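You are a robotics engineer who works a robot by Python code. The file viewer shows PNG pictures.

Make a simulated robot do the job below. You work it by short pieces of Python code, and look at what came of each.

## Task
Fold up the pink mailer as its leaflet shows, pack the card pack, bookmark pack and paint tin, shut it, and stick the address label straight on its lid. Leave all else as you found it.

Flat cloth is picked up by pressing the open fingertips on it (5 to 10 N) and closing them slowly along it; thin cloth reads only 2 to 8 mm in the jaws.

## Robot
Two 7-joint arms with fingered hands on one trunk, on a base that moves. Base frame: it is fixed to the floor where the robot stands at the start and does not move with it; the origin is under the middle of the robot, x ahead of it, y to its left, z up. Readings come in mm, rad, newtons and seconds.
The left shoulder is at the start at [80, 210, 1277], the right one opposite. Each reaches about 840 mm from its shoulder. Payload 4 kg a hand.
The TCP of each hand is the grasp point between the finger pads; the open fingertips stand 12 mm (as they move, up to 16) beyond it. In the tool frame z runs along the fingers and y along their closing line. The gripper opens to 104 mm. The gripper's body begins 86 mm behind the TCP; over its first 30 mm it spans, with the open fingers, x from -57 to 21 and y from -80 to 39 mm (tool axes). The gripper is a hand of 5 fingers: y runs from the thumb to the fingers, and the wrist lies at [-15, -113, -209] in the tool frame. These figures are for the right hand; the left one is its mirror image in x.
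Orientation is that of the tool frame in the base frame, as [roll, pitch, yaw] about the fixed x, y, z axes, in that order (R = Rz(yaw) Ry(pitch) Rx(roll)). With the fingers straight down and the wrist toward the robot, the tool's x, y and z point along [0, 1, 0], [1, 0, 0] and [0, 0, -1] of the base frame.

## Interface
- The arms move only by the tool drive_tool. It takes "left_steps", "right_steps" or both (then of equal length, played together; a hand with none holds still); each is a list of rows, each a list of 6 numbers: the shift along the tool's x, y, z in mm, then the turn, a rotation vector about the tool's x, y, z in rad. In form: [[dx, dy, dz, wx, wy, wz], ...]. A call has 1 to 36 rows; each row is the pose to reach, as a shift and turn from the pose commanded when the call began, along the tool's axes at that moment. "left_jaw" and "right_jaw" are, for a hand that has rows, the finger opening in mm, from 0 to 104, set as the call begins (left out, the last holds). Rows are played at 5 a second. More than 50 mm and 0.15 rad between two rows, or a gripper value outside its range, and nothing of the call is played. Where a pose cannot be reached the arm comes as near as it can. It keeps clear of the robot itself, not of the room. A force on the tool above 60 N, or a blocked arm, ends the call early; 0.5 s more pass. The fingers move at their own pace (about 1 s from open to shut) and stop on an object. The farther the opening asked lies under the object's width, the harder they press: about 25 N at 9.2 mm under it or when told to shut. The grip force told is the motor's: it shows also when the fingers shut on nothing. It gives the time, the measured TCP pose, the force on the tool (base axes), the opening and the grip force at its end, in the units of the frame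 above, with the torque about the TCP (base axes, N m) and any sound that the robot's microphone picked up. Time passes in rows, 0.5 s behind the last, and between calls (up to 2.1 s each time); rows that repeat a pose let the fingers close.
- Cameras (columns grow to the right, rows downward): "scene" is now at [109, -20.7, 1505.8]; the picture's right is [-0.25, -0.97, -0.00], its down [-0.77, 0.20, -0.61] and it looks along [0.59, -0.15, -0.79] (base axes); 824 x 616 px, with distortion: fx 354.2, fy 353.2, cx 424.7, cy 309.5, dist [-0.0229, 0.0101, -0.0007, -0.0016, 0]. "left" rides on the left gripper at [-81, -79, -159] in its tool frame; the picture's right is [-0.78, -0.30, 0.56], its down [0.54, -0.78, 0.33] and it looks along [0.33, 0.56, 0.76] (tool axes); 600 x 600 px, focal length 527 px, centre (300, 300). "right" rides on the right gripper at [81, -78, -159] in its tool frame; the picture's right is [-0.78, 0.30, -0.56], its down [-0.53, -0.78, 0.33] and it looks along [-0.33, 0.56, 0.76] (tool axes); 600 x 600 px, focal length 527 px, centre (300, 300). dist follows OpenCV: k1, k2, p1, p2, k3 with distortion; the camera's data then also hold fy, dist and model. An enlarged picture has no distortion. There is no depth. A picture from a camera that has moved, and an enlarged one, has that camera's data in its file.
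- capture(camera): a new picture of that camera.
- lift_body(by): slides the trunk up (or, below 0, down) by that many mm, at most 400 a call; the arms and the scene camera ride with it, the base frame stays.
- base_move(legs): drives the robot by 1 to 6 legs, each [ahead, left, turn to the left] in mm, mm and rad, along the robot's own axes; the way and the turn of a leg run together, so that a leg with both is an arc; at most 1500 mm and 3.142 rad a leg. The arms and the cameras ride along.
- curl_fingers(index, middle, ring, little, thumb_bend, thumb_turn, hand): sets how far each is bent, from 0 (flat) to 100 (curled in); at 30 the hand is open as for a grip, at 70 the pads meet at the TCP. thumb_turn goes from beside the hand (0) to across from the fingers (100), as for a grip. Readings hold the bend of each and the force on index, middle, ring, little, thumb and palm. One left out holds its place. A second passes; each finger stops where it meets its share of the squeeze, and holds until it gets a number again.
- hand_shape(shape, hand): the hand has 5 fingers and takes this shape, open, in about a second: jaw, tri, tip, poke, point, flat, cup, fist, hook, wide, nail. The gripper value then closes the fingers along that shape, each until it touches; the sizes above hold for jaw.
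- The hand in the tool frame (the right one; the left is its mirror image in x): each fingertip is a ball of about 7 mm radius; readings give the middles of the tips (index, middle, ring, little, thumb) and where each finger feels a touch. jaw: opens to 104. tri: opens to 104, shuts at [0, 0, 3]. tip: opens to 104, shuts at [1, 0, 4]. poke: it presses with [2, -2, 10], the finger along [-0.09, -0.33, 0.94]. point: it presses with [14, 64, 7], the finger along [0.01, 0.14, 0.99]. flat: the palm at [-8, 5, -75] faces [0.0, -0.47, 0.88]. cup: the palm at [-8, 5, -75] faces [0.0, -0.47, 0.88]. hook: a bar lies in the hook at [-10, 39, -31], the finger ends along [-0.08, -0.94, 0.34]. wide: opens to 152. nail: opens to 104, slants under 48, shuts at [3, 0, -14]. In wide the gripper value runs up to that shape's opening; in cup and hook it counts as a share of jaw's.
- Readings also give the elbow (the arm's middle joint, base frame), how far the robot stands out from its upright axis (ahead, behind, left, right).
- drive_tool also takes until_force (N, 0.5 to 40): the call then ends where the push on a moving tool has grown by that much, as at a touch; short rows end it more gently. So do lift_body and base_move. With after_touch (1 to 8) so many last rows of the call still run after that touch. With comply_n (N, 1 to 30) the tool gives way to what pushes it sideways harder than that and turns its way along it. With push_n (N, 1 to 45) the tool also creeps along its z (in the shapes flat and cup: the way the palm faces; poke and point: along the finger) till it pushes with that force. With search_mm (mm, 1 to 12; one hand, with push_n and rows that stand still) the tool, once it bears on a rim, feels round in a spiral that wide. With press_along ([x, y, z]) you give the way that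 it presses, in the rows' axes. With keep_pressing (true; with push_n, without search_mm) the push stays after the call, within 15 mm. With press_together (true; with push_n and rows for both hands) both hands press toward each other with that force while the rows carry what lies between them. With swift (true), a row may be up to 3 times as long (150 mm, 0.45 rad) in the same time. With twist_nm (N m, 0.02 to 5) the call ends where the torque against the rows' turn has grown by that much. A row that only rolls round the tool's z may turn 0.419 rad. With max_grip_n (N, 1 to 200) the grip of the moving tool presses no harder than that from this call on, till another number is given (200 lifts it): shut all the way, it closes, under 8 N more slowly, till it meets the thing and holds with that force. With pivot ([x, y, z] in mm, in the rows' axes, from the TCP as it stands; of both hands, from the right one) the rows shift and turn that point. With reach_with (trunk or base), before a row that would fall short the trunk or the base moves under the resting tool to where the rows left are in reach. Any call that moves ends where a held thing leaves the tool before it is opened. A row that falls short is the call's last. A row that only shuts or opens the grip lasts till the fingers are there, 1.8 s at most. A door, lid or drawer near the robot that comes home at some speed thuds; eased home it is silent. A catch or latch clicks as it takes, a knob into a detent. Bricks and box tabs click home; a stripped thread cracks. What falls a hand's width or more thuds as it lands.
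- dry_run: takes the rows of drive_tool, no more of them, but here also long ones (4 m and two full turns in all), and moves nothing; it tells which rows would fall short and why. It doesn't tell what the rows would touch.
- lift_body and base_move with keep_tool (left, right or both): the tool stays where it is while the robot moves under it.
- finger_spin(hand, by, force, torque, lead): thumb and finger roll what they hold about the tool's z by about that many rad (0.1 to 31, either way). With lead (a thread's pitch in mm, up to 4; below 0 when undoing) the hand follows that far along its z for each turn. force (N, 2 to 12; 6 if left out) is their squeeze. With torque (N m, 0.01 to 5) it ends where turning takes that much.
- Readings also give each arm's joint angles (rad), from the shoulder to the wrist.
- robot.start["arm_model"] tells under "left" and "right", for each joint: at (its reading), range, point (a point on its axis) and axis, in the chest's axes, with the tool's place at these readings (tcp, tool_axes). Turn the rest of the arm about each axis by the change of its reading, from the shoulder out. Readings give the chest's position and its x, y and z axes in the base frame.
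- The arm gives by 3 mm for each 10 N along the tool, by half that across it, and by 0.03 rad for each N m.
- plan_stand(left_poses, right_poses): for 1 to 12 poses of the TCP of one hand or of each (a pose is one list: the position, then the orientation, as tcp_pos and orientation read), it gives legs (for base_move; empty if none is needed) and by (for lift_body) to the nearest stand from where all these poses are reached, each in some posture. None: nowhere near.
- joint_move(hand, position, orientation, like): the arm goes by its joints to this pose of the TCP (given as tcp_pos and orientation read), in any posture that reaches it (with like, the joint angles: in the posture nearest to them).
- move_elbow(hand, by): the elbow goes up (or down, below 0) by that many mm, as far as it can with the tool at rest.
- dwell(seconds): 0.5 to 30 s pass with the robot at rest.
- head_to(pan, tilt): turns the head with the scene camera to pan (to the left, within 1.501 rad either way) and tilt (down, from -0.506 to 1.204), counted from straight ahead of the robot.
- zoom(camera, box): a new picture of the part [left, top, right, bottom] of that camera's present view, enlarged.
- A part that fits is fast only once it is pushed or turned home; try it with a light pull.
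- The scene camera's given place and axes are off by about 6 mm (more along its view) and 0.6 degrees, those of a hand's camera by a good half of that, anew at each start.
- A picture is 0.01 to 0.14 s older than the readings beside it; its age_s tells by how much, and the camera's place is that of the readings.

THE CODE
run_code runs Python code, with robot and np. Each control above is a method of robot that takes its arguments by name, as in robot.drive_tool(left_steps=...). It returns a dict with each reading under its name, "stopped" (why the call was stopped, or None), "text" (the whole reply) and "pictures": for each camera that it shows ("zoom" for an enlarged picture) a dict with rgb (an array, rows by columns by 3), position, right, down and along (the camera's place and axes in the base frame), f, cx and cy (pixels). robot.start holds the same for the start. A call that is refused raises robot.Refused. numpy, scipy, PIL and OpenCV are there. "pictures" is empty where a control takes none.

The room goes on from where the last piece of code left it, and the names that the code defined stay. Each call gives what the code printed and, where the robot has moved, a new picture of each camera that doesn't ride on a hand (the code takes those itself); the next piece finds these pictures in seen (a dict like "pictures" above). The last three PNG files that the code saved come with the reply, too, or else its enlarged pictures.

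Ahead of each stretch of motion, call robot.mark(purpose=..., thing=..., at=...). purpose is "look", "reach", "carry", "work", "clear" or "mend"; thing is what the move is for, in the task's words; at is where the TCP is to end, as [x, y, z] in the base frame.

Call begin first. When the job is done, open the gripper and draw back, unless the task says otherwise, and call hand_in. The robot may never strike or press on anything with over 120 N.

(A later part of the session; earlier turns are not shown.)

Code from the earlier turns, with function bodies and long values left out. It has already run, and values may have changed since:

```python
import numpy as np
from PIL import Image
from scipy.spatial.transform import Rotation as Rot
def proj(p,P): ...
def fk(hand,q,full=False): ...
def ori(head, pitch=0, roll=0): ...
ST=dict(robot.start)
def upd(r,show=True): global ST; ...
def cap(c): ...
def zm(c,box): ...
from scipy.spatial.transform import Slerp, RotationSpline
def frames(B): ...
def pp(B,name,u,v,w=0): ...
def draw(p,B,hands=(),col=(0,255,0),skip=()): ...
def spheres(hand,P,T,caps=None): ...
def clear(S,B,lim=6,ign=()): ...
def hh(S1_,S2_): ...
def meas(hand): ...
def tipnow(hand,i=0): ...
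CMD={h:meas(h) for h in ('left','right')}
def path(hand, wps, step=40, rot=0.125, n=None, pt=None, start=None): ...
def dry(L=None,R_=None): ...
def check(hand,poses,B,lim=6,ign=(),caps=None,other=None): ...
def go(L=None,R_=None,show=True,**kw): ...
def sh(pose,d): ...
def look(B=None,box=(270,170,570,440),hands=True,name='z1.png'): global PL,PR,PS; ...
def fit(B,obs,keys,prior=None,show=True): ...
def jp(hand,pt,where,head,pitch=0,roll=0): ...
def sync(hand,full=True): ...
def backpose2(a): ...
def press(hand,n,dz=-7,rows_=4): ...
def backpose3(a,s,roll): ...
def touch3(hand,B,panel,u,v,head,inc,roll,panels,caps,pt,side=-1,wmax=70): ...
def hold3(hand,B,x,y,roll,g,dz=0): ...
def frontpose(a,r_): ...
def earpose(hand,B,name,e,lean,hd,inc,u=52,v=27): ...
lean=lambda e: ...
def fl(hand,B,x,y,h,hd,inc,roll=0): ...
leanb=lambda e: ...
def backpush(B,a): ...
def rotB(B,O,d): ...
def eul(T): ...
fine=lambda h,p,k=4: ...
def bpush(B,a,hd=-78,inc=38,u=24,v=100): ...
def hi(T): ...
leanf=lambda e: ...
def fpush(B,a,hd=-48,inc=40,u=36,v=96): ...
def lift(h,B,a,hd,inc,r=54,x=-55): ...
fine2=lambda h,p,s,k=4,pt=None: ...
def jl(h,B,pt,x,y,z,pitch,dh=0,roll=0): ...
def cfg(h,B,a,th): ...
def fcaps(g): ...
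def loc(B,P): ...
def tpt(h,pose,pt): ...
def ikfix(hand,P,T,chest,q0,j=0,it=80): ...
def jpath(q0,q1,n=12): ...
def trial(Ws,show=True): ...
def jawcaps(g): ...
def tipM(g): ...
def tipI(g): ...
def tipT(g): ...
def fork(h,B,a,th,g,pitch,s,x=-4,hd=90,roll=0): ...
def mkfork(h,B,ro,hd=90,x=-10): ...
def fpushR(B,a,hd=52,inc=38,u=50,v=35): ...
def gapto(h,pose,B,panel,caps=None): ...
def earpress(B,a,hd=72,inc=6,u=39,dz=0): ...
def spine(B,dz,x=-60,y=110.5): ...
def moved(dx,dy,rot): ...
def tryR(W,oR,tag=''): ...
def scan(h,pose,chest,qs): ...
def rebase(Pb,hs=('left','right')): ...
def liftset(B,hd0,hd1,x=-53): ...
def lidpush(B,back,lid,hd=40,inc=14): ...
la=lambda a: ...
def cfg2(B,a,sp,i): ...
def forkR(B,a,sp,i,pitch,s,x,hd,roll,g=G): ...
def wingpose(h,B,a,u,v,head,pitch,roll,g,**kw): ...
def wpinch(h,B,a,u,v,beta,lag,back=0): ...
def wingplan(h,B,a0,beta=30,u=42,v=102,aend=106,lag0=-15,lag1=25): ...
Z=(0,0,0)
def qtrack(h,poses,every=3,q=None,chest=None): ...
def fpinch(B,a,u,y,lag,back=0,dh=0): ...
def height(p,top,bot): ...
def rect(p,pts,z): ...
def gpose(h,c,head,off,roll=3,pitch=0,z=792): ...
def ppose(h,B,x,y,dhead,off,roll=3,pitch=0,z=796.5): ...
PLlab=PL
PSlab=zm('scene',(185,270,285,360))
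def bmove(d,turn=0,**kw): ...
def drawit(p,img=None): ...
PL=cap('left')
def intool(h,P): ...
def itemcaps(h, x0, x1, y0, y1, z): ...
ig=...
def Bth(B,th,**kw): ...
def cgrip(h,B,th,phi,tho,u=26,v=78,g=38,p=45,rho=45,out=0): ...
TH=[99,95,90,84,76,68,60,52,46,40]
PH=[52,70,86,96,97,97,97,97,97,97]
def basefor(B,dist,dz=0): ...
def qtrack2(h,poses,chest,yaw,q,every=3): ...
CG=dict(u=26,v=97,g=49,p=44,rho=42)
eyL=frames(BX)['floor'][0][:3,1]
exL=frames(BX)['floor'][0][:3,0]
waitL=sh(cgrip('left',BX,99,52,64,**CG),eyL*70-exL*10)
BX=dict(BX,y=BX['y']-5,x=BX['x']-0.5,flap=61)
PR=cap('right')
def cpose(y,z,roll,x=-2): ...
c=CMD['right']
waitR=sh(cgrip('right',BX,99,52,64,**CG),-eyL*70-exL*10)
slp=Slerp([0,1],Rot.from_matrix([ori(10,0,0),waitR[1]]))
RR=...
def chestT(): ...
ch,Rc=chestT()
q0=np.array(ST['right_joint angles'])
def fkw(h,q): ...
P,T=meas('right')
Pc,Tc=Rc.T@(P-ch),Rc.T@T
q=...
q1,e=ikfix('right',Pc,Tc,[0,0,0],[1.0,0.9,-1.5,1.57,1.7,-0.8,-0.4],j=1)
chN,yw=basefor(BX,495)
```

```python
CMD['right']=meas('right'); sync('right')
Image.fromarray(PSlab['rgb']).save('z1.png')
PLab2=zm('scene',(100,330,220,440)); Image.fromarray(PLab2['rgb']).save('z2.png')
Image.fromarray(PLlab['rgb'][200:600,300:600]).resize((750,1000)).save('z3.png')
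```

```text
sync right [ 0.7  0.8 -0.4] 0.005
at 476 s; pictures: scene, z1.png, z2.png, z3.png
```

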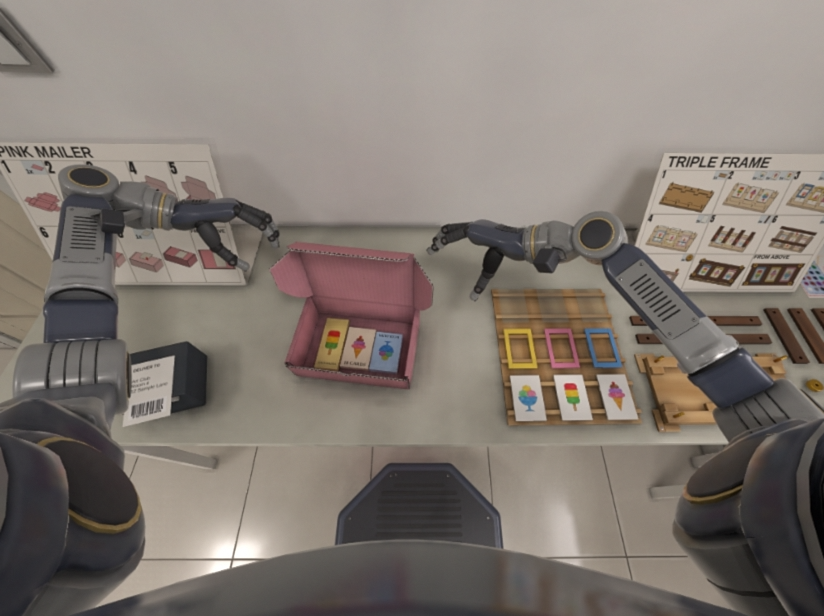

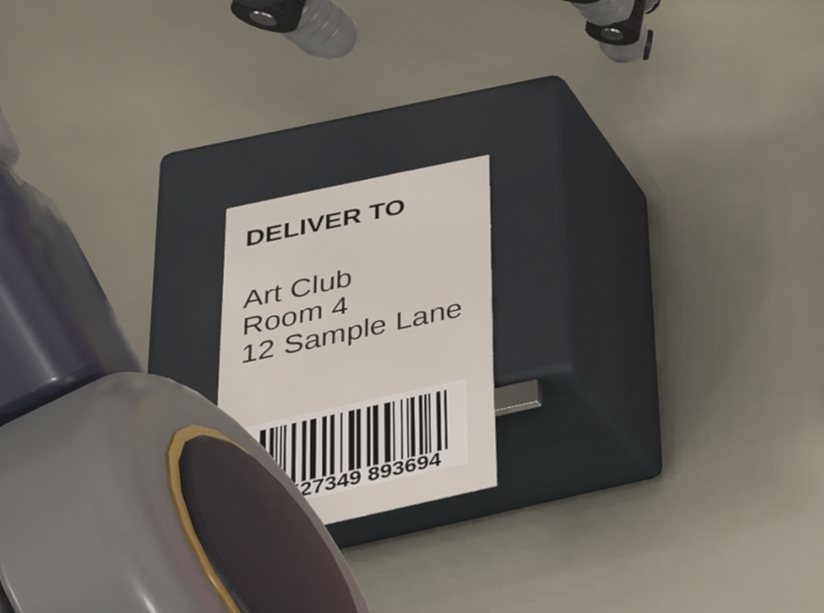

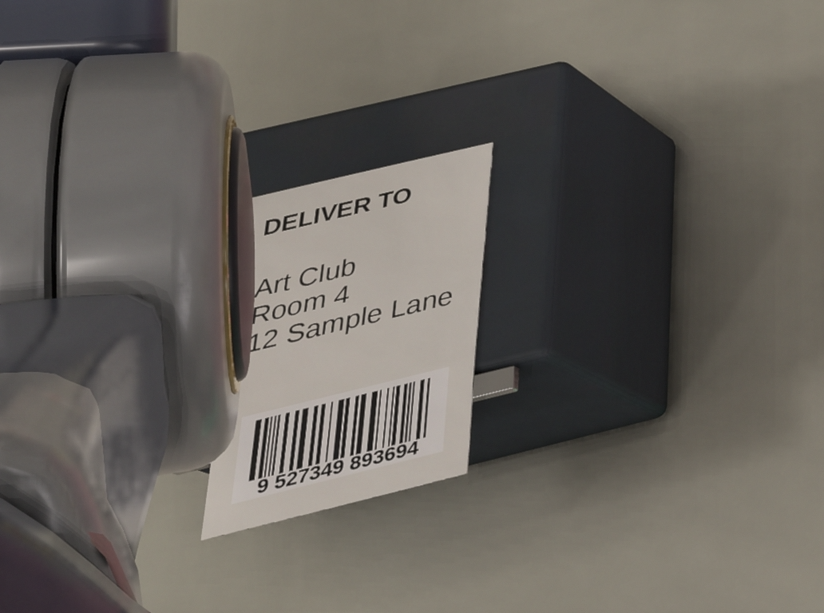

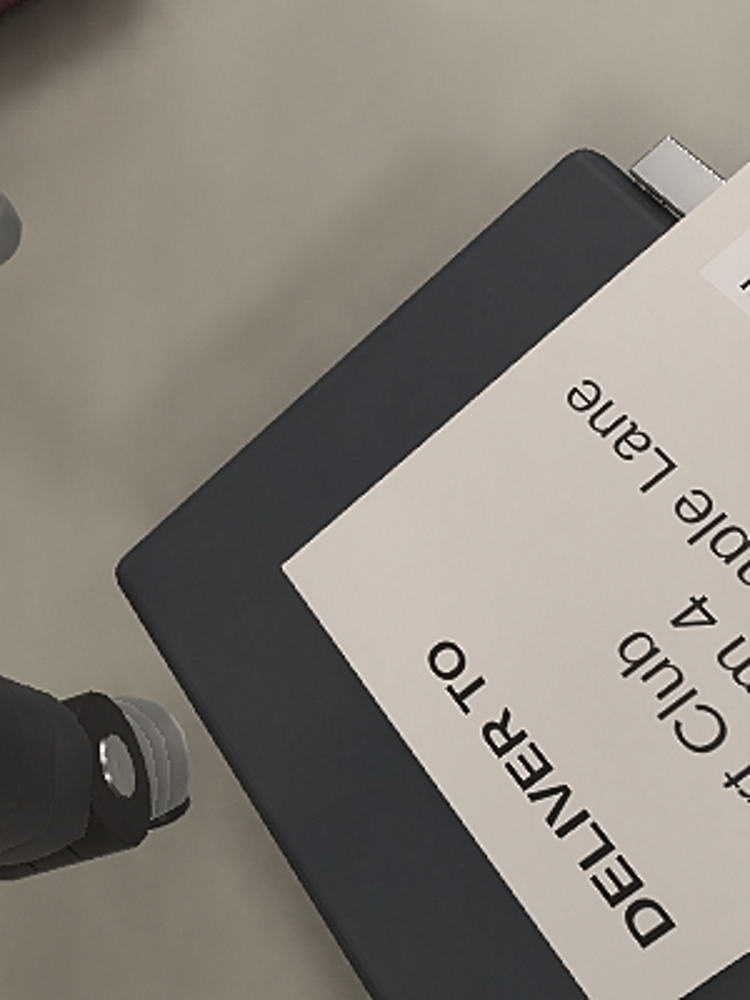

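```python
def fpush(B,th,psi,u,y,head,pitch,roll,g,out=0):
    M=frames(Bth(B,th,flap=psi))['flap'][0]; C=(M@[u,y,-(9+out),1])[:3]
    return jp('right',tipT(g),C,B['yaw']+head,pitch,roll)
CP=[(40,61),(39.5,75),(38,90),(35,102),(28,103),(22,102)]
def lhold(B,th,v=104,y=84,tho=44,g=60,dep=0):
    T=cgrip('left',B,40,97,tho,**CG)[1]; M=frames(Bth(B,th))['lid'][0]; C=(M@[v,y,-(8.5-dep),1])[:3]
    return C-T@(np.array(tipI(g))*[-1,1,1]),T
chN,yw=basefor(BX,505)
for head,pitch,roll,g in ((25,-28,0,60),(40,-30,0,60),(40,-30,-10,66),(55,-32,-10,66)):
    print(head,pitch,roll,g)
    ps=[fpush(BX,t,s,36,0,head,pitch,roll,g) for t,s in CP]
    for p_,(t,s) in zip(ps,CP):
        S=spheres('right',*p_,jawcaps(g)); print('  ',t,s,np.round(p_[0]),{k:v for k,v in clear(S,Bth(BX,t,flap=s,wingL=86,wingR=86),14).items() if k!=('ttip','flap')},hh(S,spheres('left',*lhold(BX,t),jawcaps(60))))
    qtrack2('right',[ps[0]]*3+ps,chN,yw,[0.6,0.6,-1.0,1.7,0.5,-1.0,0.3],4)
for t in (40,30,20,10,0): print(t,np.round(lhold(BX,t)[0]),clear(spheres('left',*lhold(BX,t),jawcaps(60)),Bth(BX,t,flap=100,wingL=86,wingR=86),14))
```

```text
25 -28 0 60
   40 61 [ 635. -389.  960.] {} (48, 'tip', 'fing')
   39.5 75 [ 636. -389.  950.] {} (44, 'tip', 'fing')
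   38 90 [ 639. -389.  938.] {} (39, 'tip', 'fing')
   35 102 [ 642. -389.  925.] {} (37, 'tip', 'fing')
   28 103 [ 637. -389.  907.] {('tip', 'lid'): 12.1, ('thumb', 'flap'): 12.7} (36, 'fing', 'fing')
   22 102 [ 633. -389.  892.] {('tip', 'lid'): 8.2, ('thumb', 'flap'): 11.5} (35, 'fing', 'fing')
0 [ 0.7 -0.  -1.3  2.  -0.1 -0.8  0.1] e 0 0.00 m 0.60 elbow [  56. -215. -299.] wrist [ 292.  -84. -168.]
4 [ 0.6 -0.1 -1.1  1.9 -0.1 -0.8  0.1] e 0 0.00 m 0.63 elbow [  49. -211. -299.] wrist [ 294.  -84. -178.]
8 [ 0.6 -0.2 -1.   1.8 -0.  -0.6 -0.1] e 0 0.00 m 0.77 elbow [  14. -187. -293.] wrist [ 291.  -84. -236.]
40 -30 0 60
   40 61 [ 631. -382.  961.] {} (43, 'tip', 'fing')
   39.5 75 [ 632. -382.  951.] {} (38, 'tip', 'fing')
   38 90 [ 635. -382.  939.] {('tip', 'lid'): 13.0} (32, 'tip', 'fing')
   35 102 [ 637. -382.  926.] {('tip', 'lid'): 11.2, ('thumb', 'flap'): 13.8} (28, 'tip', 'fing')
   28 103 [ 633. -382.  908.] {('tip', 'lid'): 8.7, ('thumb', 'flap'): 12.1} (26, 'tip', 'fing')
   22 102 [ 629. -381.  893.] {('tip', 'lid'): 6.0, ('thumb', 'flap'): 10.9} (25, 'fing', 'fing')
0 [ 1.  -0.  -1.3  1.9  0.4 -0.8 -0.4] e 0 0.00 m 0.63 elbow [  58. -215. -300.] wrist [ 315. -122. -173.]
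4 [ 0.8 -0.  -1.1  1.9  0.5 -0.8 -0.5] e 0 0.00 m 0.66 elbow [  53. -209. -299.] wrist [ 316. -122. -184.]
8 [ 0.7 -0.2 -1.   1.8  0.6 -0.7 -0.8] e 0 0.00 m 0.80 elbow [  24. -183. -294.] wrist [ 313. -122. -242.]
40 -30 -10 66
   40 61 [ 631. -377.  962.] {} (37, 'tip', 'fing')
   39.5 75 [ 632. -377.  952.] {} (33, 'tip', 'fing')
   38 90 [ 635. -377.  940.] {('tip', 'lid'): 13.8} (26, 'tip', 'fing')
   35 102 [ 637. -378.  927.] {('tip', 'lid'): 12.0} (20, 'tip', 'fing')
   28 103 [ 632. -377.  909.] {('tip', 'lid'): 9.7, ('thumb', 'flap'): 13.3} (18, 'tip', 'fing')
   22 102 [ 629. -377.  894.] {('tip', 'lid'): 7.1, ('thumb', 'flap'): 12.2} (18, 'fing', 'fing')
0 [ 1.  -0.1 -1.4  2.   0.2 -0.8 -0.5] e 0 0.00 m 0.61 elbow [  44. -193. -298.] wrist [ 300. -100. -172.]
4 [ 0.8 -0.1 -1.2  1.9  0.3 -0.8 -0.5] e 0 0.00 m 0.64 elbow [  43. -201. -298.] wrist [ 302. -100. -182.]
8 [ 0.7 -0.2 -1.   1.8  0.4 -0.6 -0.8] e 0 0.00 m 0.78 elbow [  13. -179. -292.] wrist [ 299. -100. -240.]
55 -32 -10 66
   40 61 [ 623. -371.  963.] {} (41, 'tip', 'fing')
   39.5 75 [ 625. -371.  953.] {} (36, 'tip', 'fing')
   38 90 [ 628. -372.  941.] {('tip', 'lid'): 9.7, ('tip', 'flap'): 9.8} (30, 'tip', 'fing')
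   35 102 [ 630. -372.  928.] {('tip', 'lid'): 4.3, ('tip', 'flap'): 5.2} (23, 'tip', 'fing')
   28 103 [ 625. -371.  910.] {('tip', 'lid'): 3.9, ('tip', 'flap'): 6.3, ('thumb', 'flap'): 12.5} (20, 'tip', 'fing')
   22 102 [ 622. -371.  895.] {('tip', 'lid'): 3.0, ('tip', 'flap'): 8.1, ('thumb', 'flap'): 11.3} (19, 'tip', 'fing')
0 [ 1.1  0.2 -1.6  1.9  0.8 -0.8 -0.7] e 0 0.00 m 0.67 elbow [  90. -279. -292.] wrist [ 329. -137. -177.]
4 [ 1.   0.1 -1.3  1.9  0.8 -0.9 -0.9] e 0 0.00 m 0.69 elbow [  66. -228. -299.] wrist [ 330. -137. -188.]
8 [ 0.9 -0.1 -1.1  1.7  0.9 -0.8 -1.3] e 0 0.00 m 0.83 elbow [  35. -185. -296.] wrist [ 327. -137. -246.]
40 [ 678. -291.  908.] {('tip', 'lid'): 0.0, ('fing', 'lid'): 12.9, ('tip', 'wingL'): 12.8}
30 [ 666. -290.  894.] {('tip', 'lid'): 0.0, ('tip', 'wingL'): 11.0}
20 [ 657. -289.  878.] {('tip', 'lid'): 0.0, ('tip', 'wingL'): 8.5}
10 [ 651. -288.  861.] {('tip', 'lid'): -0.9, ('lit', 'lid'): 14.0, ('tip', 'wingL'): 3.7, ('ttip', 'outL'): 13.8}
0 [ 648. -288.  843.] {('tip', 'lid'): -3.5, ('fing', 'lid'): 12.0, ('lit', 'lid'): 7.4, ('tip', 'eBL'): 13.7, ('lit', 'eBL'): 13.2, ('tip', 'wingL'): -1.0, ('fing', 'wingL'): 13.6, ('lit', 'wingL'): 7.9, ('tip', 'outL'): 10.6, ('lit', 'outL'): 7.6, ('tip', 'spL'): 2.9, ('fing', 'spL'): 13.6, ('lit', 'spL'): 5.1, ('tip', 'inL'): 2.6, ('lit', 'inL'): 6.0}
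at 476 s; pictures: none, as the robot has not moved
```

```python
chN,yw=basefor(BX,545,-90)
qtrack2('left',[waitL]*3+[cgrip('left',BX,t,f,o,**CG) for t,f,o in zip(TH,PH,np.linspace(64,44,10))],chN,yw,ST['left_joint angles'],4)
qtrack2('right',[waitR]*3,chN,yw,ST['right_joint angles'])
qtrack2('right',[fpush(BX,t,s,36,0,35,-29,0,60) for t,s in [CP[0]]*3+CP],chN,yw,[0.8,0.6,-1.4,1.9,0.5,-1.0,0.0],4)
print(chN,ST['robot x, y, heading'])
```

```text
0 [ 0.5  1.2 -0.6  0.5  1.6 -1.5 -0.9] e 0 0.00 m 0.49 elbow [ 320.  343. -118.] wrist [615. 377. -74.]
4 [ 0.4  1.1 -0.7  0.8  1.6 -1.4 -0.7] e 0 0.00 m 0.63 elbow [ 316.  323. -145.] wrist [607. 297. -74.]
8 [ 0.6  0.9 -0.7  1.2  1.5 -1.3 -0.7] e 0 0.00 m 0.74 elbow [ 260.  340. -201.] wrist [536. 285. -95.]
12 [ 0.7  0.7 -0.8  1.4  1.5 -1.2 -0.9] e 0 0.00 m 0.82 elbow [ 205.  336. -241.] wrist [ 484.  285. -139.]
0 [ 0.5  1.3 -1.   0.5  2.  -1.4 -0.9] e 0 0.00 m 0.51 elbow [ 316. -365.  -95.] wrist [ 616. -372.  -74.]
2 [ 0.5  1.2 -0.8  0.5  1.8 -1.5 -0.9] e 0 0.00 m 0.51 elbow [ 317. -355. -106.] wrist [ 616. -372.  -74.]
0 [ 0.6  0.6 -1.2  2.   0.3 -1.   0.3] e 0 0.00 m 0.60 elbow [ 205. -312. -251.] wrist [ 347. -109.  -81.]
4 [ 0.6  0.6 -1.1  1.9  0.3 -1.   0.3] e 0 0.00 m 0.61 elbow [ 194. -305. -259.] wrist [ 348. -109.  -91.]
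8 [ 0.7  0.3 -1.2  1.9  0.3 -0.8  0.1] e 0 0.00 m 0.69 elbow [ 139. -280. -285.] wrist [ 345. -109. -149.]
[ 130.8 -346.7 1169. ] [262.7, -527.1, -0.006]
at 476 s; pictures: none, as the robot has not moved
```

```python
chN,yw=basefor(BX,535,-90)
robot.mark(purpose='reach',thing='lid of the pink mailer',at=list(map(float,waitR[0])))
r=upd(robot.lift_body(by=-90,keep_tool='both'))
if not r['stopped']:
    p0=np.array(ST['robot x, y, heading']); turn=np.radians(yw)-p0[2]
    d=chN[:2]-np.array([4.5,0])-p0[:2]; d=Rot.from_euler('z',-turn/2).apply([*d,0])
    r=bmove(d,turn,keep_tool='both')
print(ST['left_joint angles'],ST['right_joint angles'])
PS=cap('scene'); print(np.round(proj(PS,np.array([pp(BX,'floor',0,0,0),pp(BX,'lid',145,160,0),pp(BX,'floor',-74,-140,0)]))))
```

```text
t 478.1 stopped: None
left [785.4, -234.3, 962.9] [2.795, 0.476, 0.441] F [0.2, -0.6, 0.2] gap 52.2 ff [0.1, 0.1, 0.0, 0.1, 0.1, 0.0]
right [742.6, -592.1, 962.0] [2.794, -0.479, 2.483] F [-0.5, 0.7, -0.1] gap 93.7 ff [0.1, 0.0, 0.1, 0.0, 0.0, 0.0]
t 483.1 stopped: None
left [784.3, -239.9, 962.7] [2.796, 0.479, 0.441] F [0.2, -0.2, -0.1] gap 52.2 ff [0.1, 0.1, 0.1, 0.0, 0.0, 0.1]
right [743.4, -595.6, 962.2] [2.795, -0.48, 2.481] F [-0.4, -0.1, 0.5] gap 93.7 ff [0.0, 0.1, 0.0, 0.0, 0.0, 0.0]
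[132.2, -355.8, -0.111] [140.6, -353.6, 1170.5]
sync left [ 0.3  0.4 -0.5] 0.002
sync right [-0.6  1.3 -0.4] 0.002
[0.476, 1.183, -0.588, 0.607, 1.6, -1.541, -0.853] [0.586, 1.267, -1.056, 0.653, 2.026, -1.391, -0.862]
[[417. 275.]
 [322. 154.]
 [487. 306.]]
at 483 s; pictures: scene
```

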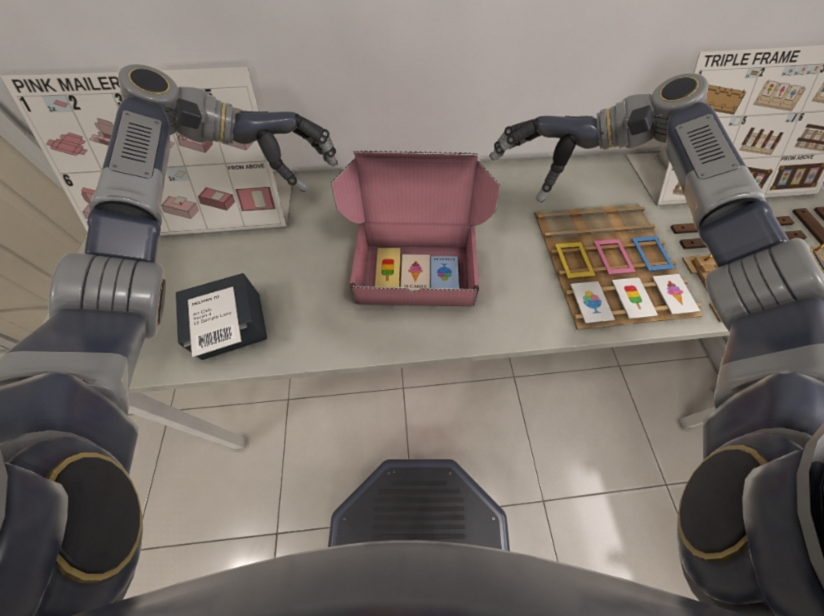

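```python
ZB=(305,135,525,320)
look(None,ZB)
PSlab3=zm('scene',(160,260,280,370)); Image.fromarray(draw(PS,BX)).save('z3.png')
```

```text
Traceback (most recent call last):
  File "code246", line 3, in <module>
    PSlab3=zm('scene',(160,260,280,370)); Image.fromarray(draw(PS,BX)).save('z3.png')
                                                          ~~~~^^^^^^^
  File "code18", line 35, in draw
    for n,P in outline(B).items():
               ~~~~~~~^^^
  File "code18", line 32, in outline
    return {n:np.array([(M@[u,v*sg,0,1])[:3] for u,v in POLY[k]]) for n,(M,k,sg) in frames(B).items()}
                                                                                    ~~~~~~^^^
  File "code18", line 5, in Tr
    def Tr(x=0,y=0,z=0): M=np.eye(4); M[:3,3]=x,y,z; return M
                                      ~^^^^^^
ValueError: setting an array element with a sequence. The requested array would exceed the maximum number of dimension of 1.
at 483 s; pictures: z1.png, z2.png
```

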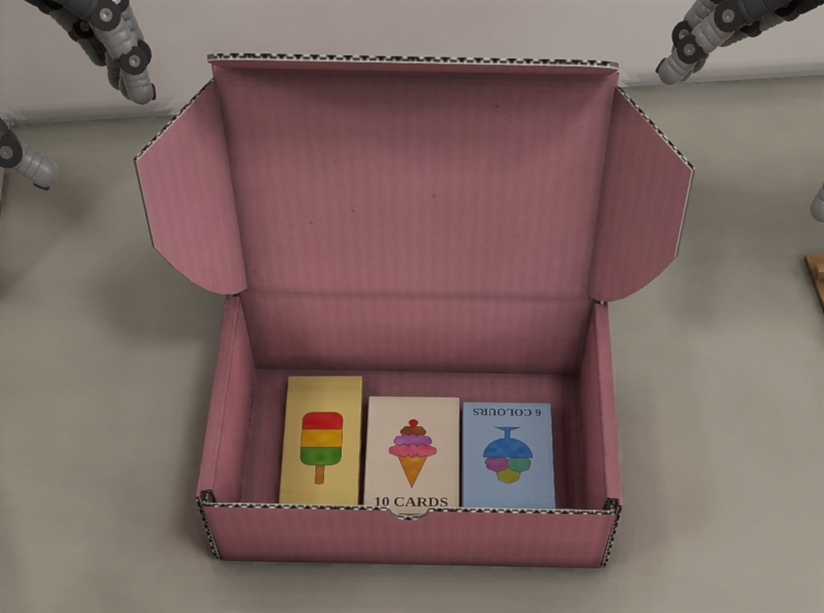

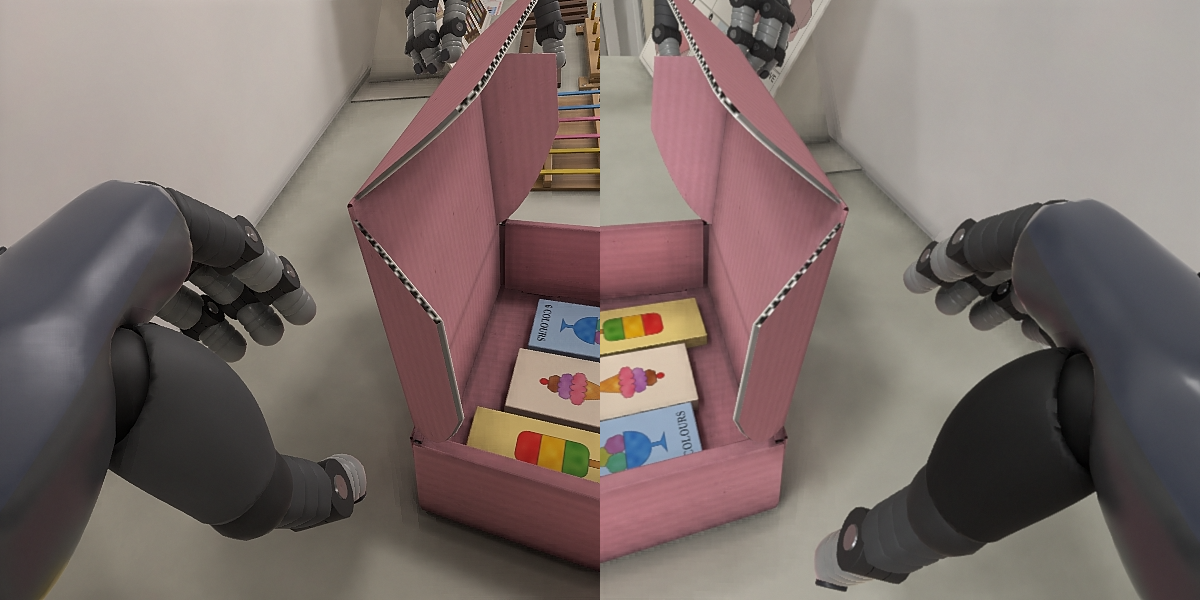

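```python
ZB=783; ZBOX=(305,135,525,320)
print(frames(BX)['floor'][0][:3,3],frames(BX)['lid'][0][:3,3])
obs=[(PS,'front',68,-113,205,506),(PS,'front',68,113,614,513),(PS,'floor',-74,116,219,559),(PS,'floor',-74,-116,604,566),
(PS,'wingL',59.5,119,135,160),(PS,'wingR',59.5,119,694,170),(PS,'wingL',59.5,64,154,248),(PS,'wingR',59.5,64,678,256),(PS,'flap',62.5,83,248,57),(PS,'flap',62.5,-83,580,62),
(PL,'lid',145,105,350,206),(PL,'wingL',59.5,119,440,322),(PL,'wingL',59.5,64,462,421),(PL,'wingR',59.5,119,555,54),(PL,'floor',74,116,421,508),(PL,'back',68,113,414,439),
(PR,'lid',145,-105,246,209),(PR,'wingR',59.5,119,154,325),(PR,'wingR',59.5,64,135,421),(PR,'wingL',59.5,119,56,56),(PR,'floor',74,-116,178,505),(PR,'back',68,-113,184,440)]
B1=fit(BX,obs,['x','y','yaw','front','back','lid','flap','wingL','wingR'],prior=dict(back=3,front=5))
Image.fromarray(draw(PS,B1)).save('z1.png');Image.fromarray(np.hstack([draw(p,B1) for p in (PL,PR)])).save('z2.png')
for cams in ((PS,),(PL,),(PR,)):
    fit(B1,[o for o in obs if any(o[0] is c for c in cams)],['x','y'])
```

```text
[ 672.5 -406.5  783. ] [ 751.6 -415.2  850.8]
{'x': 675.1, 'y': -406.0, 'yaw': -6.8, 'front': 84.5, 'back': 87.0, 'lid': -4.9, 'flap': 58.6, 'wingL': 49.8, 'wingR': 48.3} res [0.9 1.3 0.4 0.9 1.4 2.2 0.8 0.8 7.1 4.  0.5 0.7 0.5 2.1 1.3 2.6 0.8 0.8 1.3 5.1 3.1 0.3]
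{'x': 675.0, 'y': -406.2} res [0.7 1.5 0.5 1.  1.2 2.2 0.7 0.5 6.9 4.2]
{'x': 674.2, 'y': -405.4} res [0.9 1.  0.6 1.3 0.2 1.8]
{'x': 676.4, 'y': -406.0} res [0.3 1.3 0.3 3.8 2.  1.6]
at 483 s; pictures: z1.png, z2.png
```

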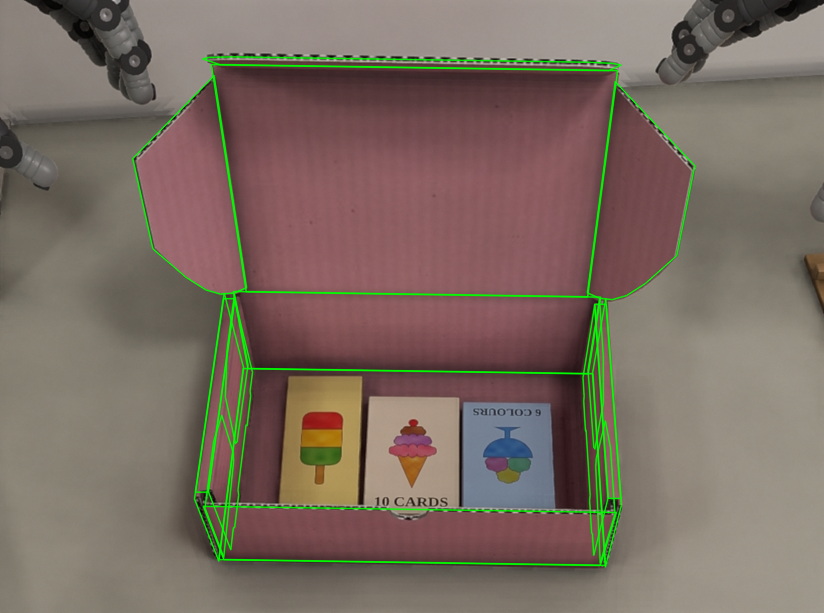

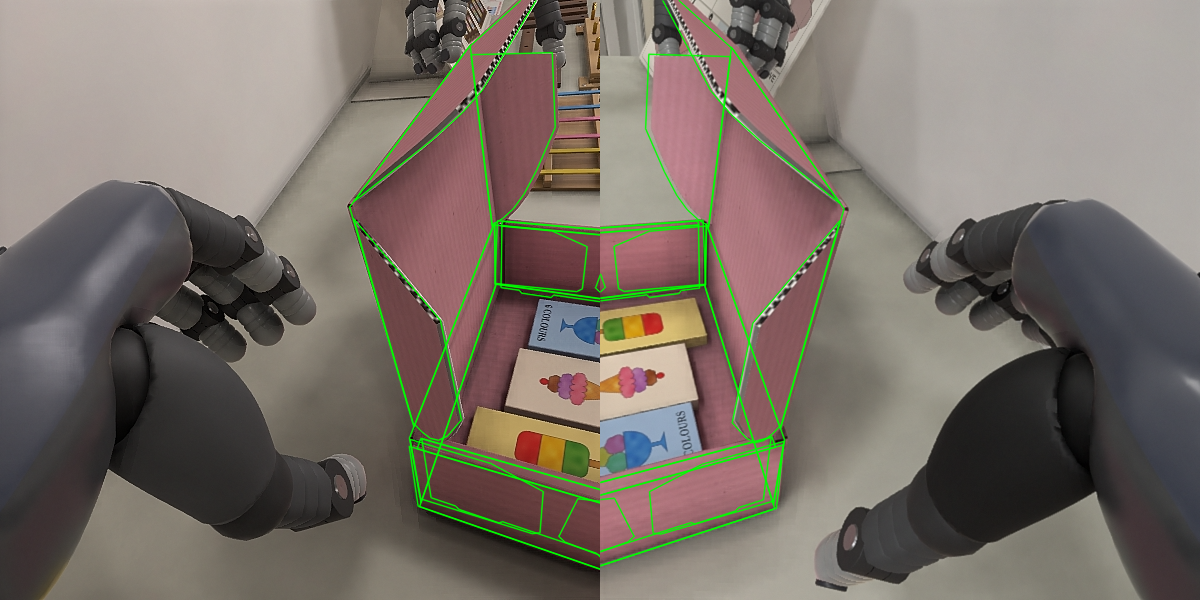

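```python
BX=B1; F0=frames(BX)['floor'][0]; exL,eyL=F0[:3,0],F0[:3,1]
def CGv(v): return dict(CG,v=v)
S1=[(98,49,64,97),(96.5,60,63.5,97),(94,72,62.5,96.7),(91,84,61.5,96.4),(88,94,60.5,96),(84,100,59,95.7)]
PP={}
for h in ('left','right'):
    ps=[cgrip(h,BX,t,f,o,**CGv(v)) for t,f,o,v in S1]
    pre=cgrip(h,BX,98,49,64,out=5,**CG); s=1 if h=='left' else -1
    PP[h]=path(h,[sh(pre,eyL*s*25+exL*3),pre],n=5,pt=Z)+ps
    check(h,PP[h],[BX]*5+[Bth(BX,t,wingL=f,wingR=f) for t,f,o,v in S1],lim=6,caps=jawcaps(49))
dry(PP['left'],PP['right'])
robot.mark(purpose='work',thing='lid wings of the pink mailer',at=list(map(float,PP['right'][-1][0])))
r=go(PP['left'],PP['right'],left_jaw=49,right_jaw=49,max_grip_n=200)
for h in ('left','right'): print(h,[np.round(loc(BX,tipnow(h,i)),1) for i in (0,4)],np.round(loc(BX,tpt(h,CMD[h],tipT(49))),1))
look(Bth(BX,84,wingL=97,wingR=97),ZBOX)
```

```text
left 11 rows; near: {('ttip', 'wingL'): (-0.4, 5), ('thumb', 'wingL'): (3.8, 5), ('tip', 'lid'): (-0.4, 9)} 
right 11 rows; near: {('ttip', 'wingR'): (-0.4, 5), ('thumb', 'wingR'): (3.8, 5), ('tip', 'lid'): (-0.4, 9)} 
every row is in reach
left fingertips at the last pose, as now bent (base frame): [[755.0, -357.0, 967.0], [770.0, -350.0, 962.0], [785.0, -343.0, 959.0], [800.0, -332.0, 964.0], [726.0, -300.0, 942.0]]
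right fingertips at the last pose, as now bent (base frame): [[756.0, -459.0, 976.0], [770.0, -468.0, 969.0], [783.0, -480.0, 966.0], [793.0, -499.0, 974.0], [687.0, -534.0, 935.0]]
t 485.7 stopped: None
left [743.2, -325.6, 957.5] [2.748, 0.401, 0.412] F [0.6, 4.0, 1.9] gap 50.8 ff [0.1, 0.0, 0.1, 0.0, 4.1, 0.0]
right [724.5, -501.8, 956.8] [2.743, -0.401, 2.496] F [-1.2, -3.0, 1.3] gap 50.2 ff [0.0, 0.0, 0.0, 0.0, 3.5, 0.0]
  > left_touch: [-, -, -, -, [-2.6, -29.9, 5.8]]
  > right_touch: [-, -, -, -, [1.6, -30.0, 5.6]]
  > left joints allow a turn about the tool's z of: [0.873, -2.967]
  > right joints allow a turn about the tool's z of: [2.967, -0.873]
  left tip [ 753.8 -355.   968.1] err 2.3 q [0.46, 0.98, -0.64, 1.03, 1.52, -1.38, -0.67]
  right tip [ 741.  -475.2  967.1] err 2.4 q [0.63, 1.13, -1.11, 1.07, 1.9, -1.12, -0.67]
left [array([ 72.1,  60. , 185.1]), array([ 38.6, 110.8, 160.3])] [ 40.6 108.8 160.2]
right [array([ 73.6, -60.9, 184.1]), array([  40.1, -112.6,  157.9])] [  40.6 -108.8  160.2]
at 486 s; pictures: scene, z1.png, z2.png
```

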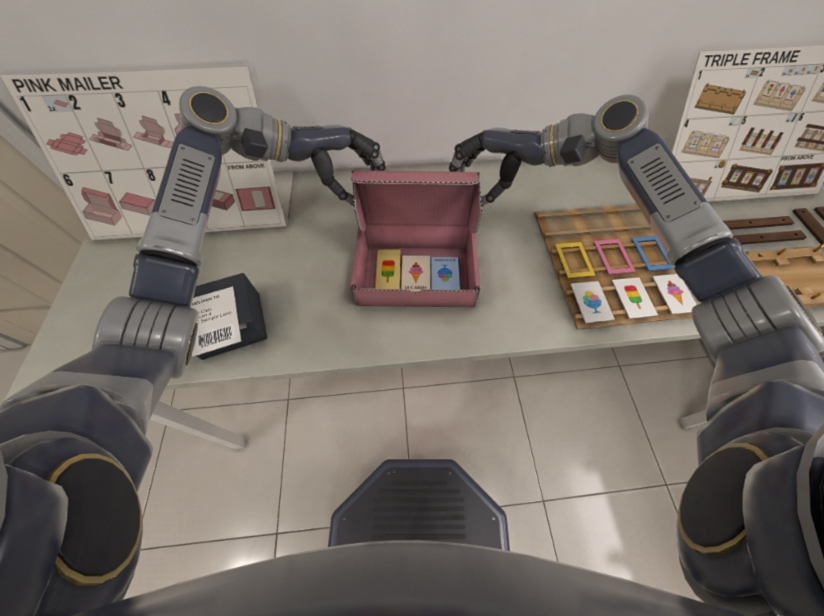

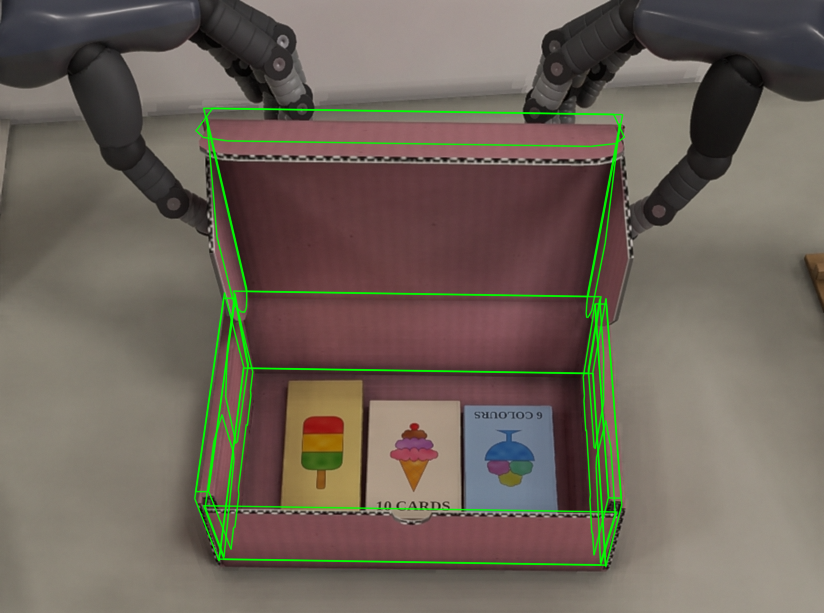

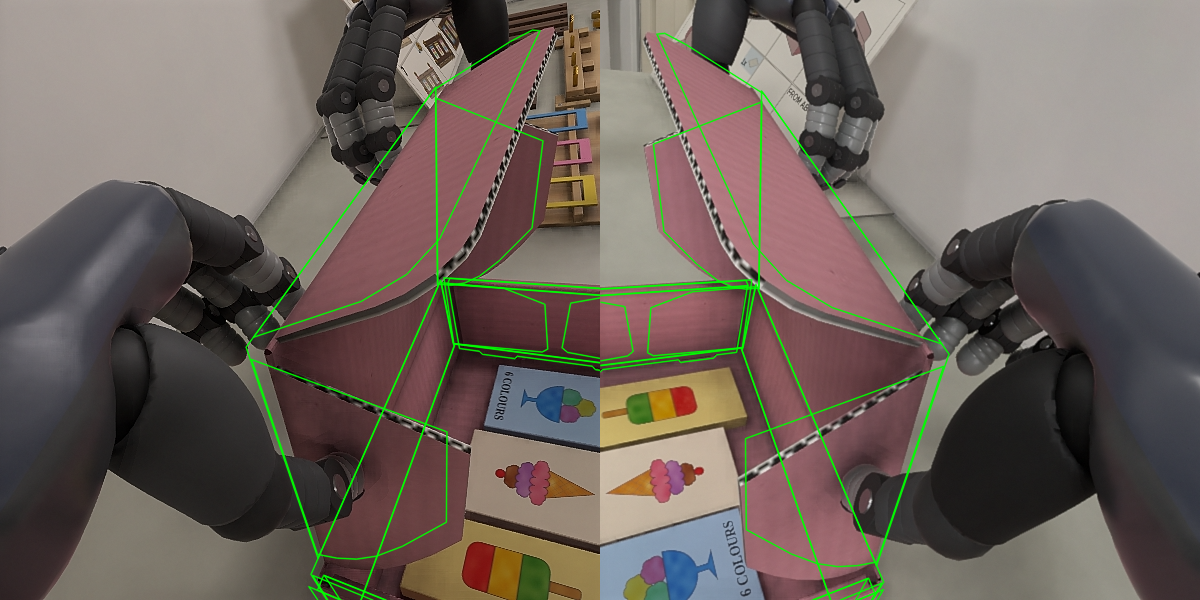

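```python
obs=[(PS,'front',68,-113,207,511),(PS,'front',68,113,616,516),(PS,'floor',-74,116,221,563),(PS,'floor',-74,-116,606,569),
(PS,'wingL',59.5,119,213,254),(PS,'wingR',59.5,119,632,259),(PS,'wingL',59.5,64,228,316),(PS,'wingR',59.5,64,617,321),
(PL,'lid',145,105,268,352),(PL,'wingL',59.5,119,470,451),(PL,'wingL',59.5,64,462,538),(PL,'wingR',59.5,119,558,133),(PL,'wingR',59.5,64,545,222),
(PR,'lid',145,-105,330,355),(PR,'wingR',59.5,119,138,483),(PR,'wingL',59.5,119,44,146),(PR,'wingL',59.5,64,60,230)]
B1=fit(Bth(BX,81,wingL=92,wingR=88),obs,['x','y','yaw','back','lid','wingL','wingR'],prior=dict(back=2))
Image.fromarray(draw(PS,B1)).save('z1.png');Image.fromarray(np.hstack([draw(p,B1) for p in (PL,PR)])).save('z2.png')
def inpanel(B,n,P):
    M,k,sg=frames(B)[n]; q=(P-M[:3,3])@M[:3,:3]; q[1]*=sg; return np.round(q,1)
print('theta',180-B1['back']-B1['lid'])
for h,k in (('left','wingL'),('right','wingR')): print(h,inpanel(B1,k,tipnow(h,4)),inpanel(B1,'lid',tipnow(h,0)))
```

```text
{'x': 672.3, 'y': -406.0, 'yaw': -6.6, 'back': 86.7, 'lid': 11.3, 'wingL': 94.0, 'wingR': 84.6} res [1.7 1.1 1.  0.5 2.  1.4 0.7 0.8 0.  0.3 1.2 0.7 1.9 1.3 1.8 2.9 3.7]
theta 81.9816250572364
left [22.5 96.6 -8.1] [116.4  60.1 -13.5]
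right [23.1 94.1 -5.7] [115.3 -60.8 -14.5]
at 486 s; pictures: z1.png, z2.png
```

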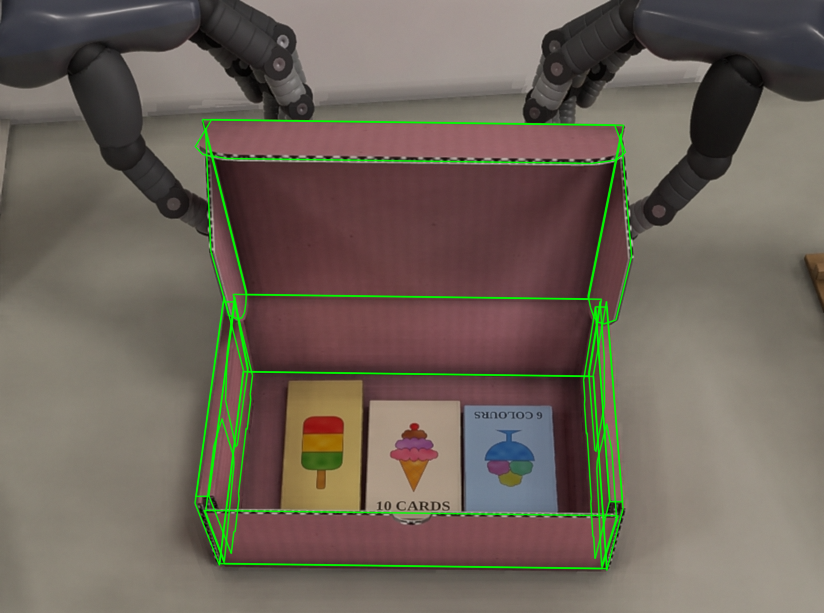

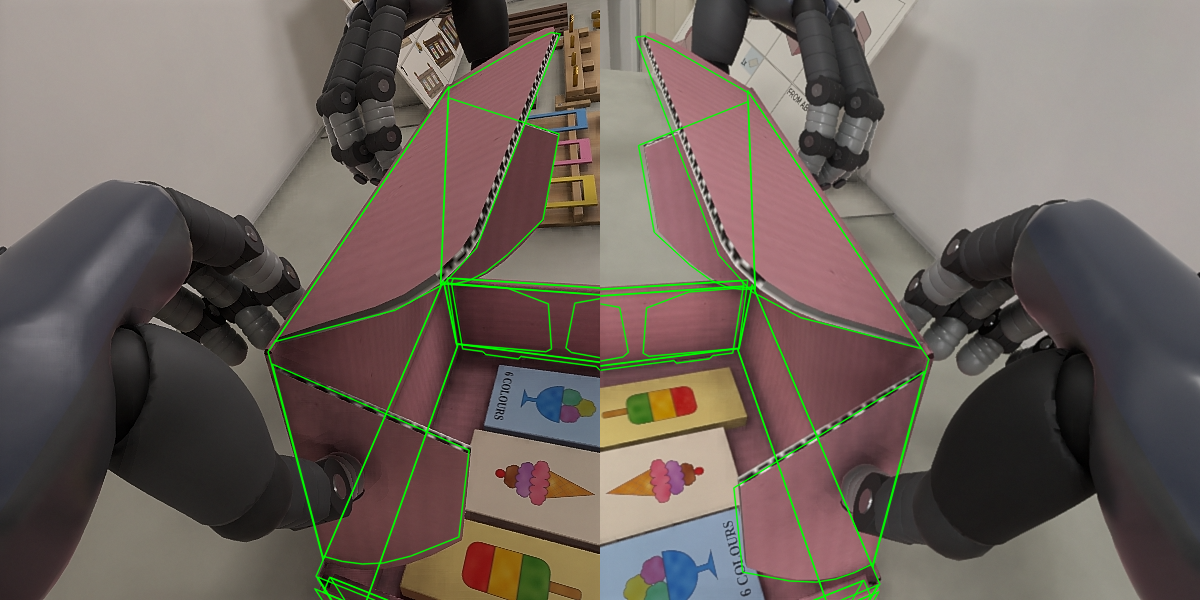

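```python
BX=B1; Lm=frames(BX)['lid'][0]; HO,HA=Lm[:3,3],Lm[:3,1]; F0=frames(BX)['floor'][0]; exL,eyL=F0[:3,0],F0[:3,1]
def arc(h,steps,pt,start=None):
    # steps: (lid turn deg, hand turn deg, inward mm, radial shrink mm)
    P,T=start or CMD[h]; s=1 if h=='left' else -1; p=np.array(pt,float)*[-s,1,1]; C=P+T@p; out=[]
    for a,b,i,rs in steps:
        d=C-HO; lat=d@HA; rad=d-HA*lat; rad=rad*(1-rs/np.linalg.norm(rad))
        C2=HO+Rot.from_rotvec(-HA*np.radians(a)).apply(rad)+HA*(lat-s*i); T2=Rot.from_rotvec(-HA*np.radians(b)).as_matrix()@T
        out.append((C2-T2@p,T2))
    return out
LL=arc('left',[(1,0.5,1,0.3),(4,1.5,2,0.7),(8,3,2,1.2),(12,4.5,2,1.6),(16,6,2,2)],tipT(49))
RR=arc('right',[(1,0.5,3,0),(4,1.5,5.5,0.2),(8,3,5.5,0.5),(12,4.5,5.5,0.8),(16,6,5.5,1)],tipT(49))
print(np.round(LL[-1][0]),np.round(RR[-1][0]))
robot.mark(purpose='work',thing='lid of the pink mailer',at=list(map(float,RR[-1][0])))
r=go(LL,RR)
look(Bth(BX,66,wingL=97,wingR=97),ZBOX)
```

```text
[ 721. -326.  945.] [ 700. -491.  945.]
t 487.5 stopped: None
left [720.2, -324.2, 945.4] [2.69, 0.311, 0.393] F [1.6, 2.7, 2.0] gap 48.2 ff [0.4, 0.0, 0.0, 0.0, 2.3, 0.0]
right [700.3, -495.0, 943.9] [2.689, -0.308, 2.515] F [0.4, -3.4, 1.9] gap 47.4 ff [0.0, 0.1, 0.0, 0.1, 3.1, 0.0]
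  > left_touch: [-, -, -, -, [-3.5, -26.3, 6.4]]
  > right_touch: [-, -, -, -, [2.2, -26.4, 5.3]]
  > left joints allow a turn about the tool's z of: [1.222, -3.316]
  > right joints allow a turn about the tool's z of: [3.316, -1.396]
  left tip [ 729.7 -353.4  957.4] err 1.8 q [0.53, 0.84, -0.65, 1.23, 1.48, -1.34, -0.71]
  right tip [ 715.7 -468.2  955.5] err 4.1 q [0.73, 1.04, -1.16, 1.26, 1.84, -1.03, -0.7]
at 488 s; pictures: scene, z1.png, z2.png
```

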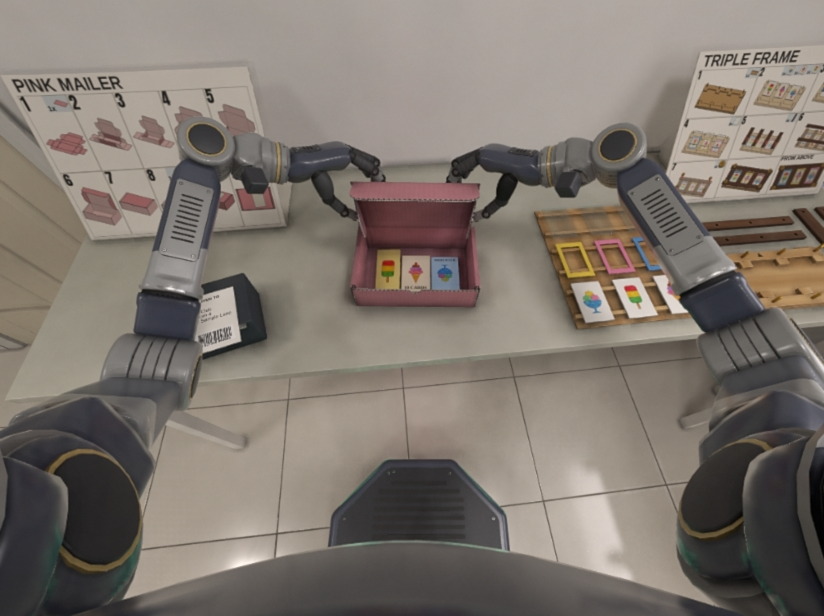

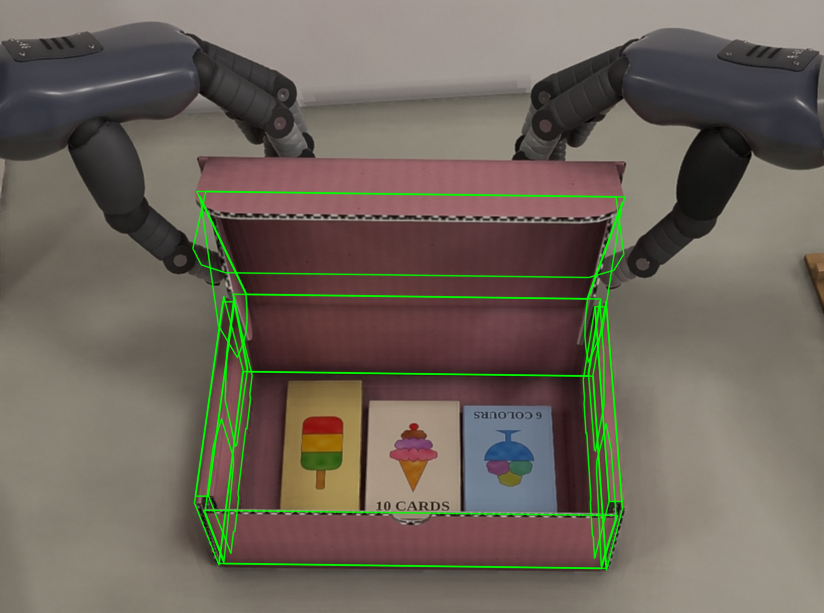

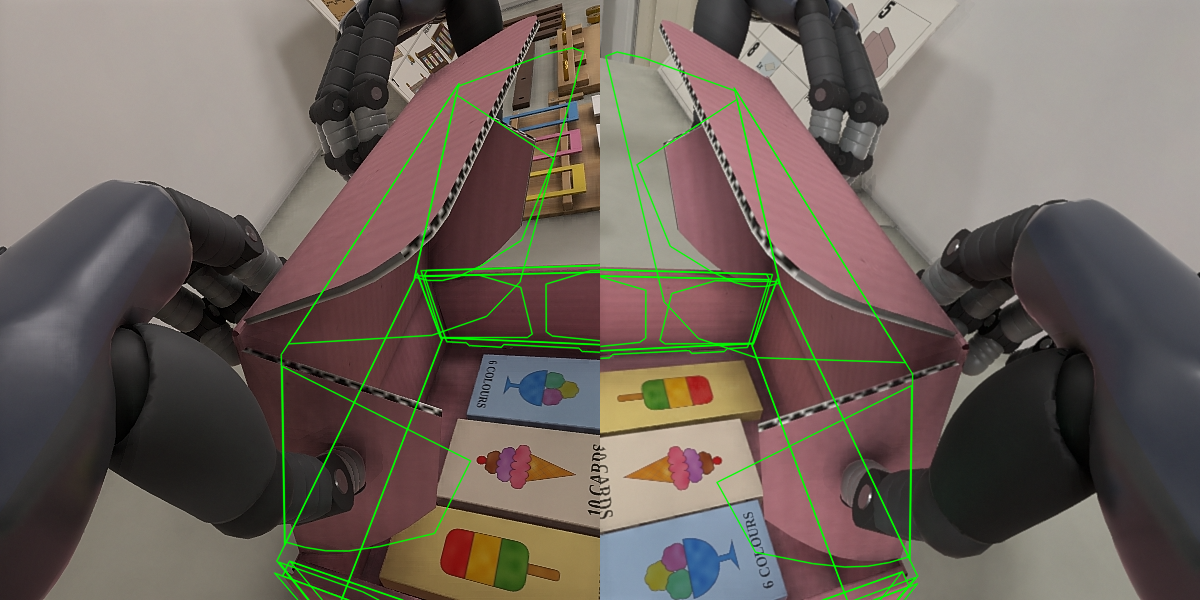

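```python
obs=[(PS,'front',68,-113,207,511),(PS,'front',68,113,616,516),(PS,'floor',-74,116,221,563),(PS,'floor',-74,-116,606,569),
(PS,'lid',145,105,198,158),(PS,'lid',145,-105,625,163),(PS,'wingL',59.5,64,250,338),(PS,'wingR',59.5,64,580,343),
(PL,'lid',145,105,238,335),(PL,'wingL',59.5,119,441,413),(PL,'wingL',59.5,64,436,505),(PL,'wingR',59.5,119,534,140),(PL,'wingR',59.5,64,520,225),
(PR,'lid',145,-105,364,347),(PR,'wingR',59.5,119,159,429),(PR,'wingL',59.5,119,65,144),(PR,'wingL',59.5,64,78,230)]
B1=fit(Bth(BX,73,wingL=100,wingR=100),obs,['x','y','yaw','back','lid','wingL','wingR'],prior=dict(back=2))
th=180-B1['back']-B1['lid']; print('theta',th)
for h,k in (('left','wingL'),('right','wingR')): print(h,inpanel(B1,k,tipnow(h,4)),[inpanel(B1,'lid',tipnow(h,i)) for i in (0,1)])
Image.fromarray(draw(PS,B1)).save('z1.png');Image.fromarray(np.hstack([draw(p,B1) for p in (PL,PR)])).save('z2.png')
```

```text
{'x': 672.0, 'y': -406.0, 'yaw': -6.6, 'back': 92.1, 'lid': 12.9, 'wingL': 102.0, 'wingR': 102.1} res [1.9 0.9 1.3 0.3 0.3 0.3 4.  1.9 2.2 1.8 2.6 1.5 2.5 1.2 1.6 2.6 2.6]
theta 75.05368265628954
left [27.5 90.3 -8.7] [array([108.1,  58.9,  -7.8]), array([ 98.5,  67.2, -20.9])]
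right [28.8 87.3 -6.5] [array([106.4, -56.8,  -6.7]), array([ 97.1, -65.3, -19.8])]
at 488 s; pictures: z1.png, z2.png
```

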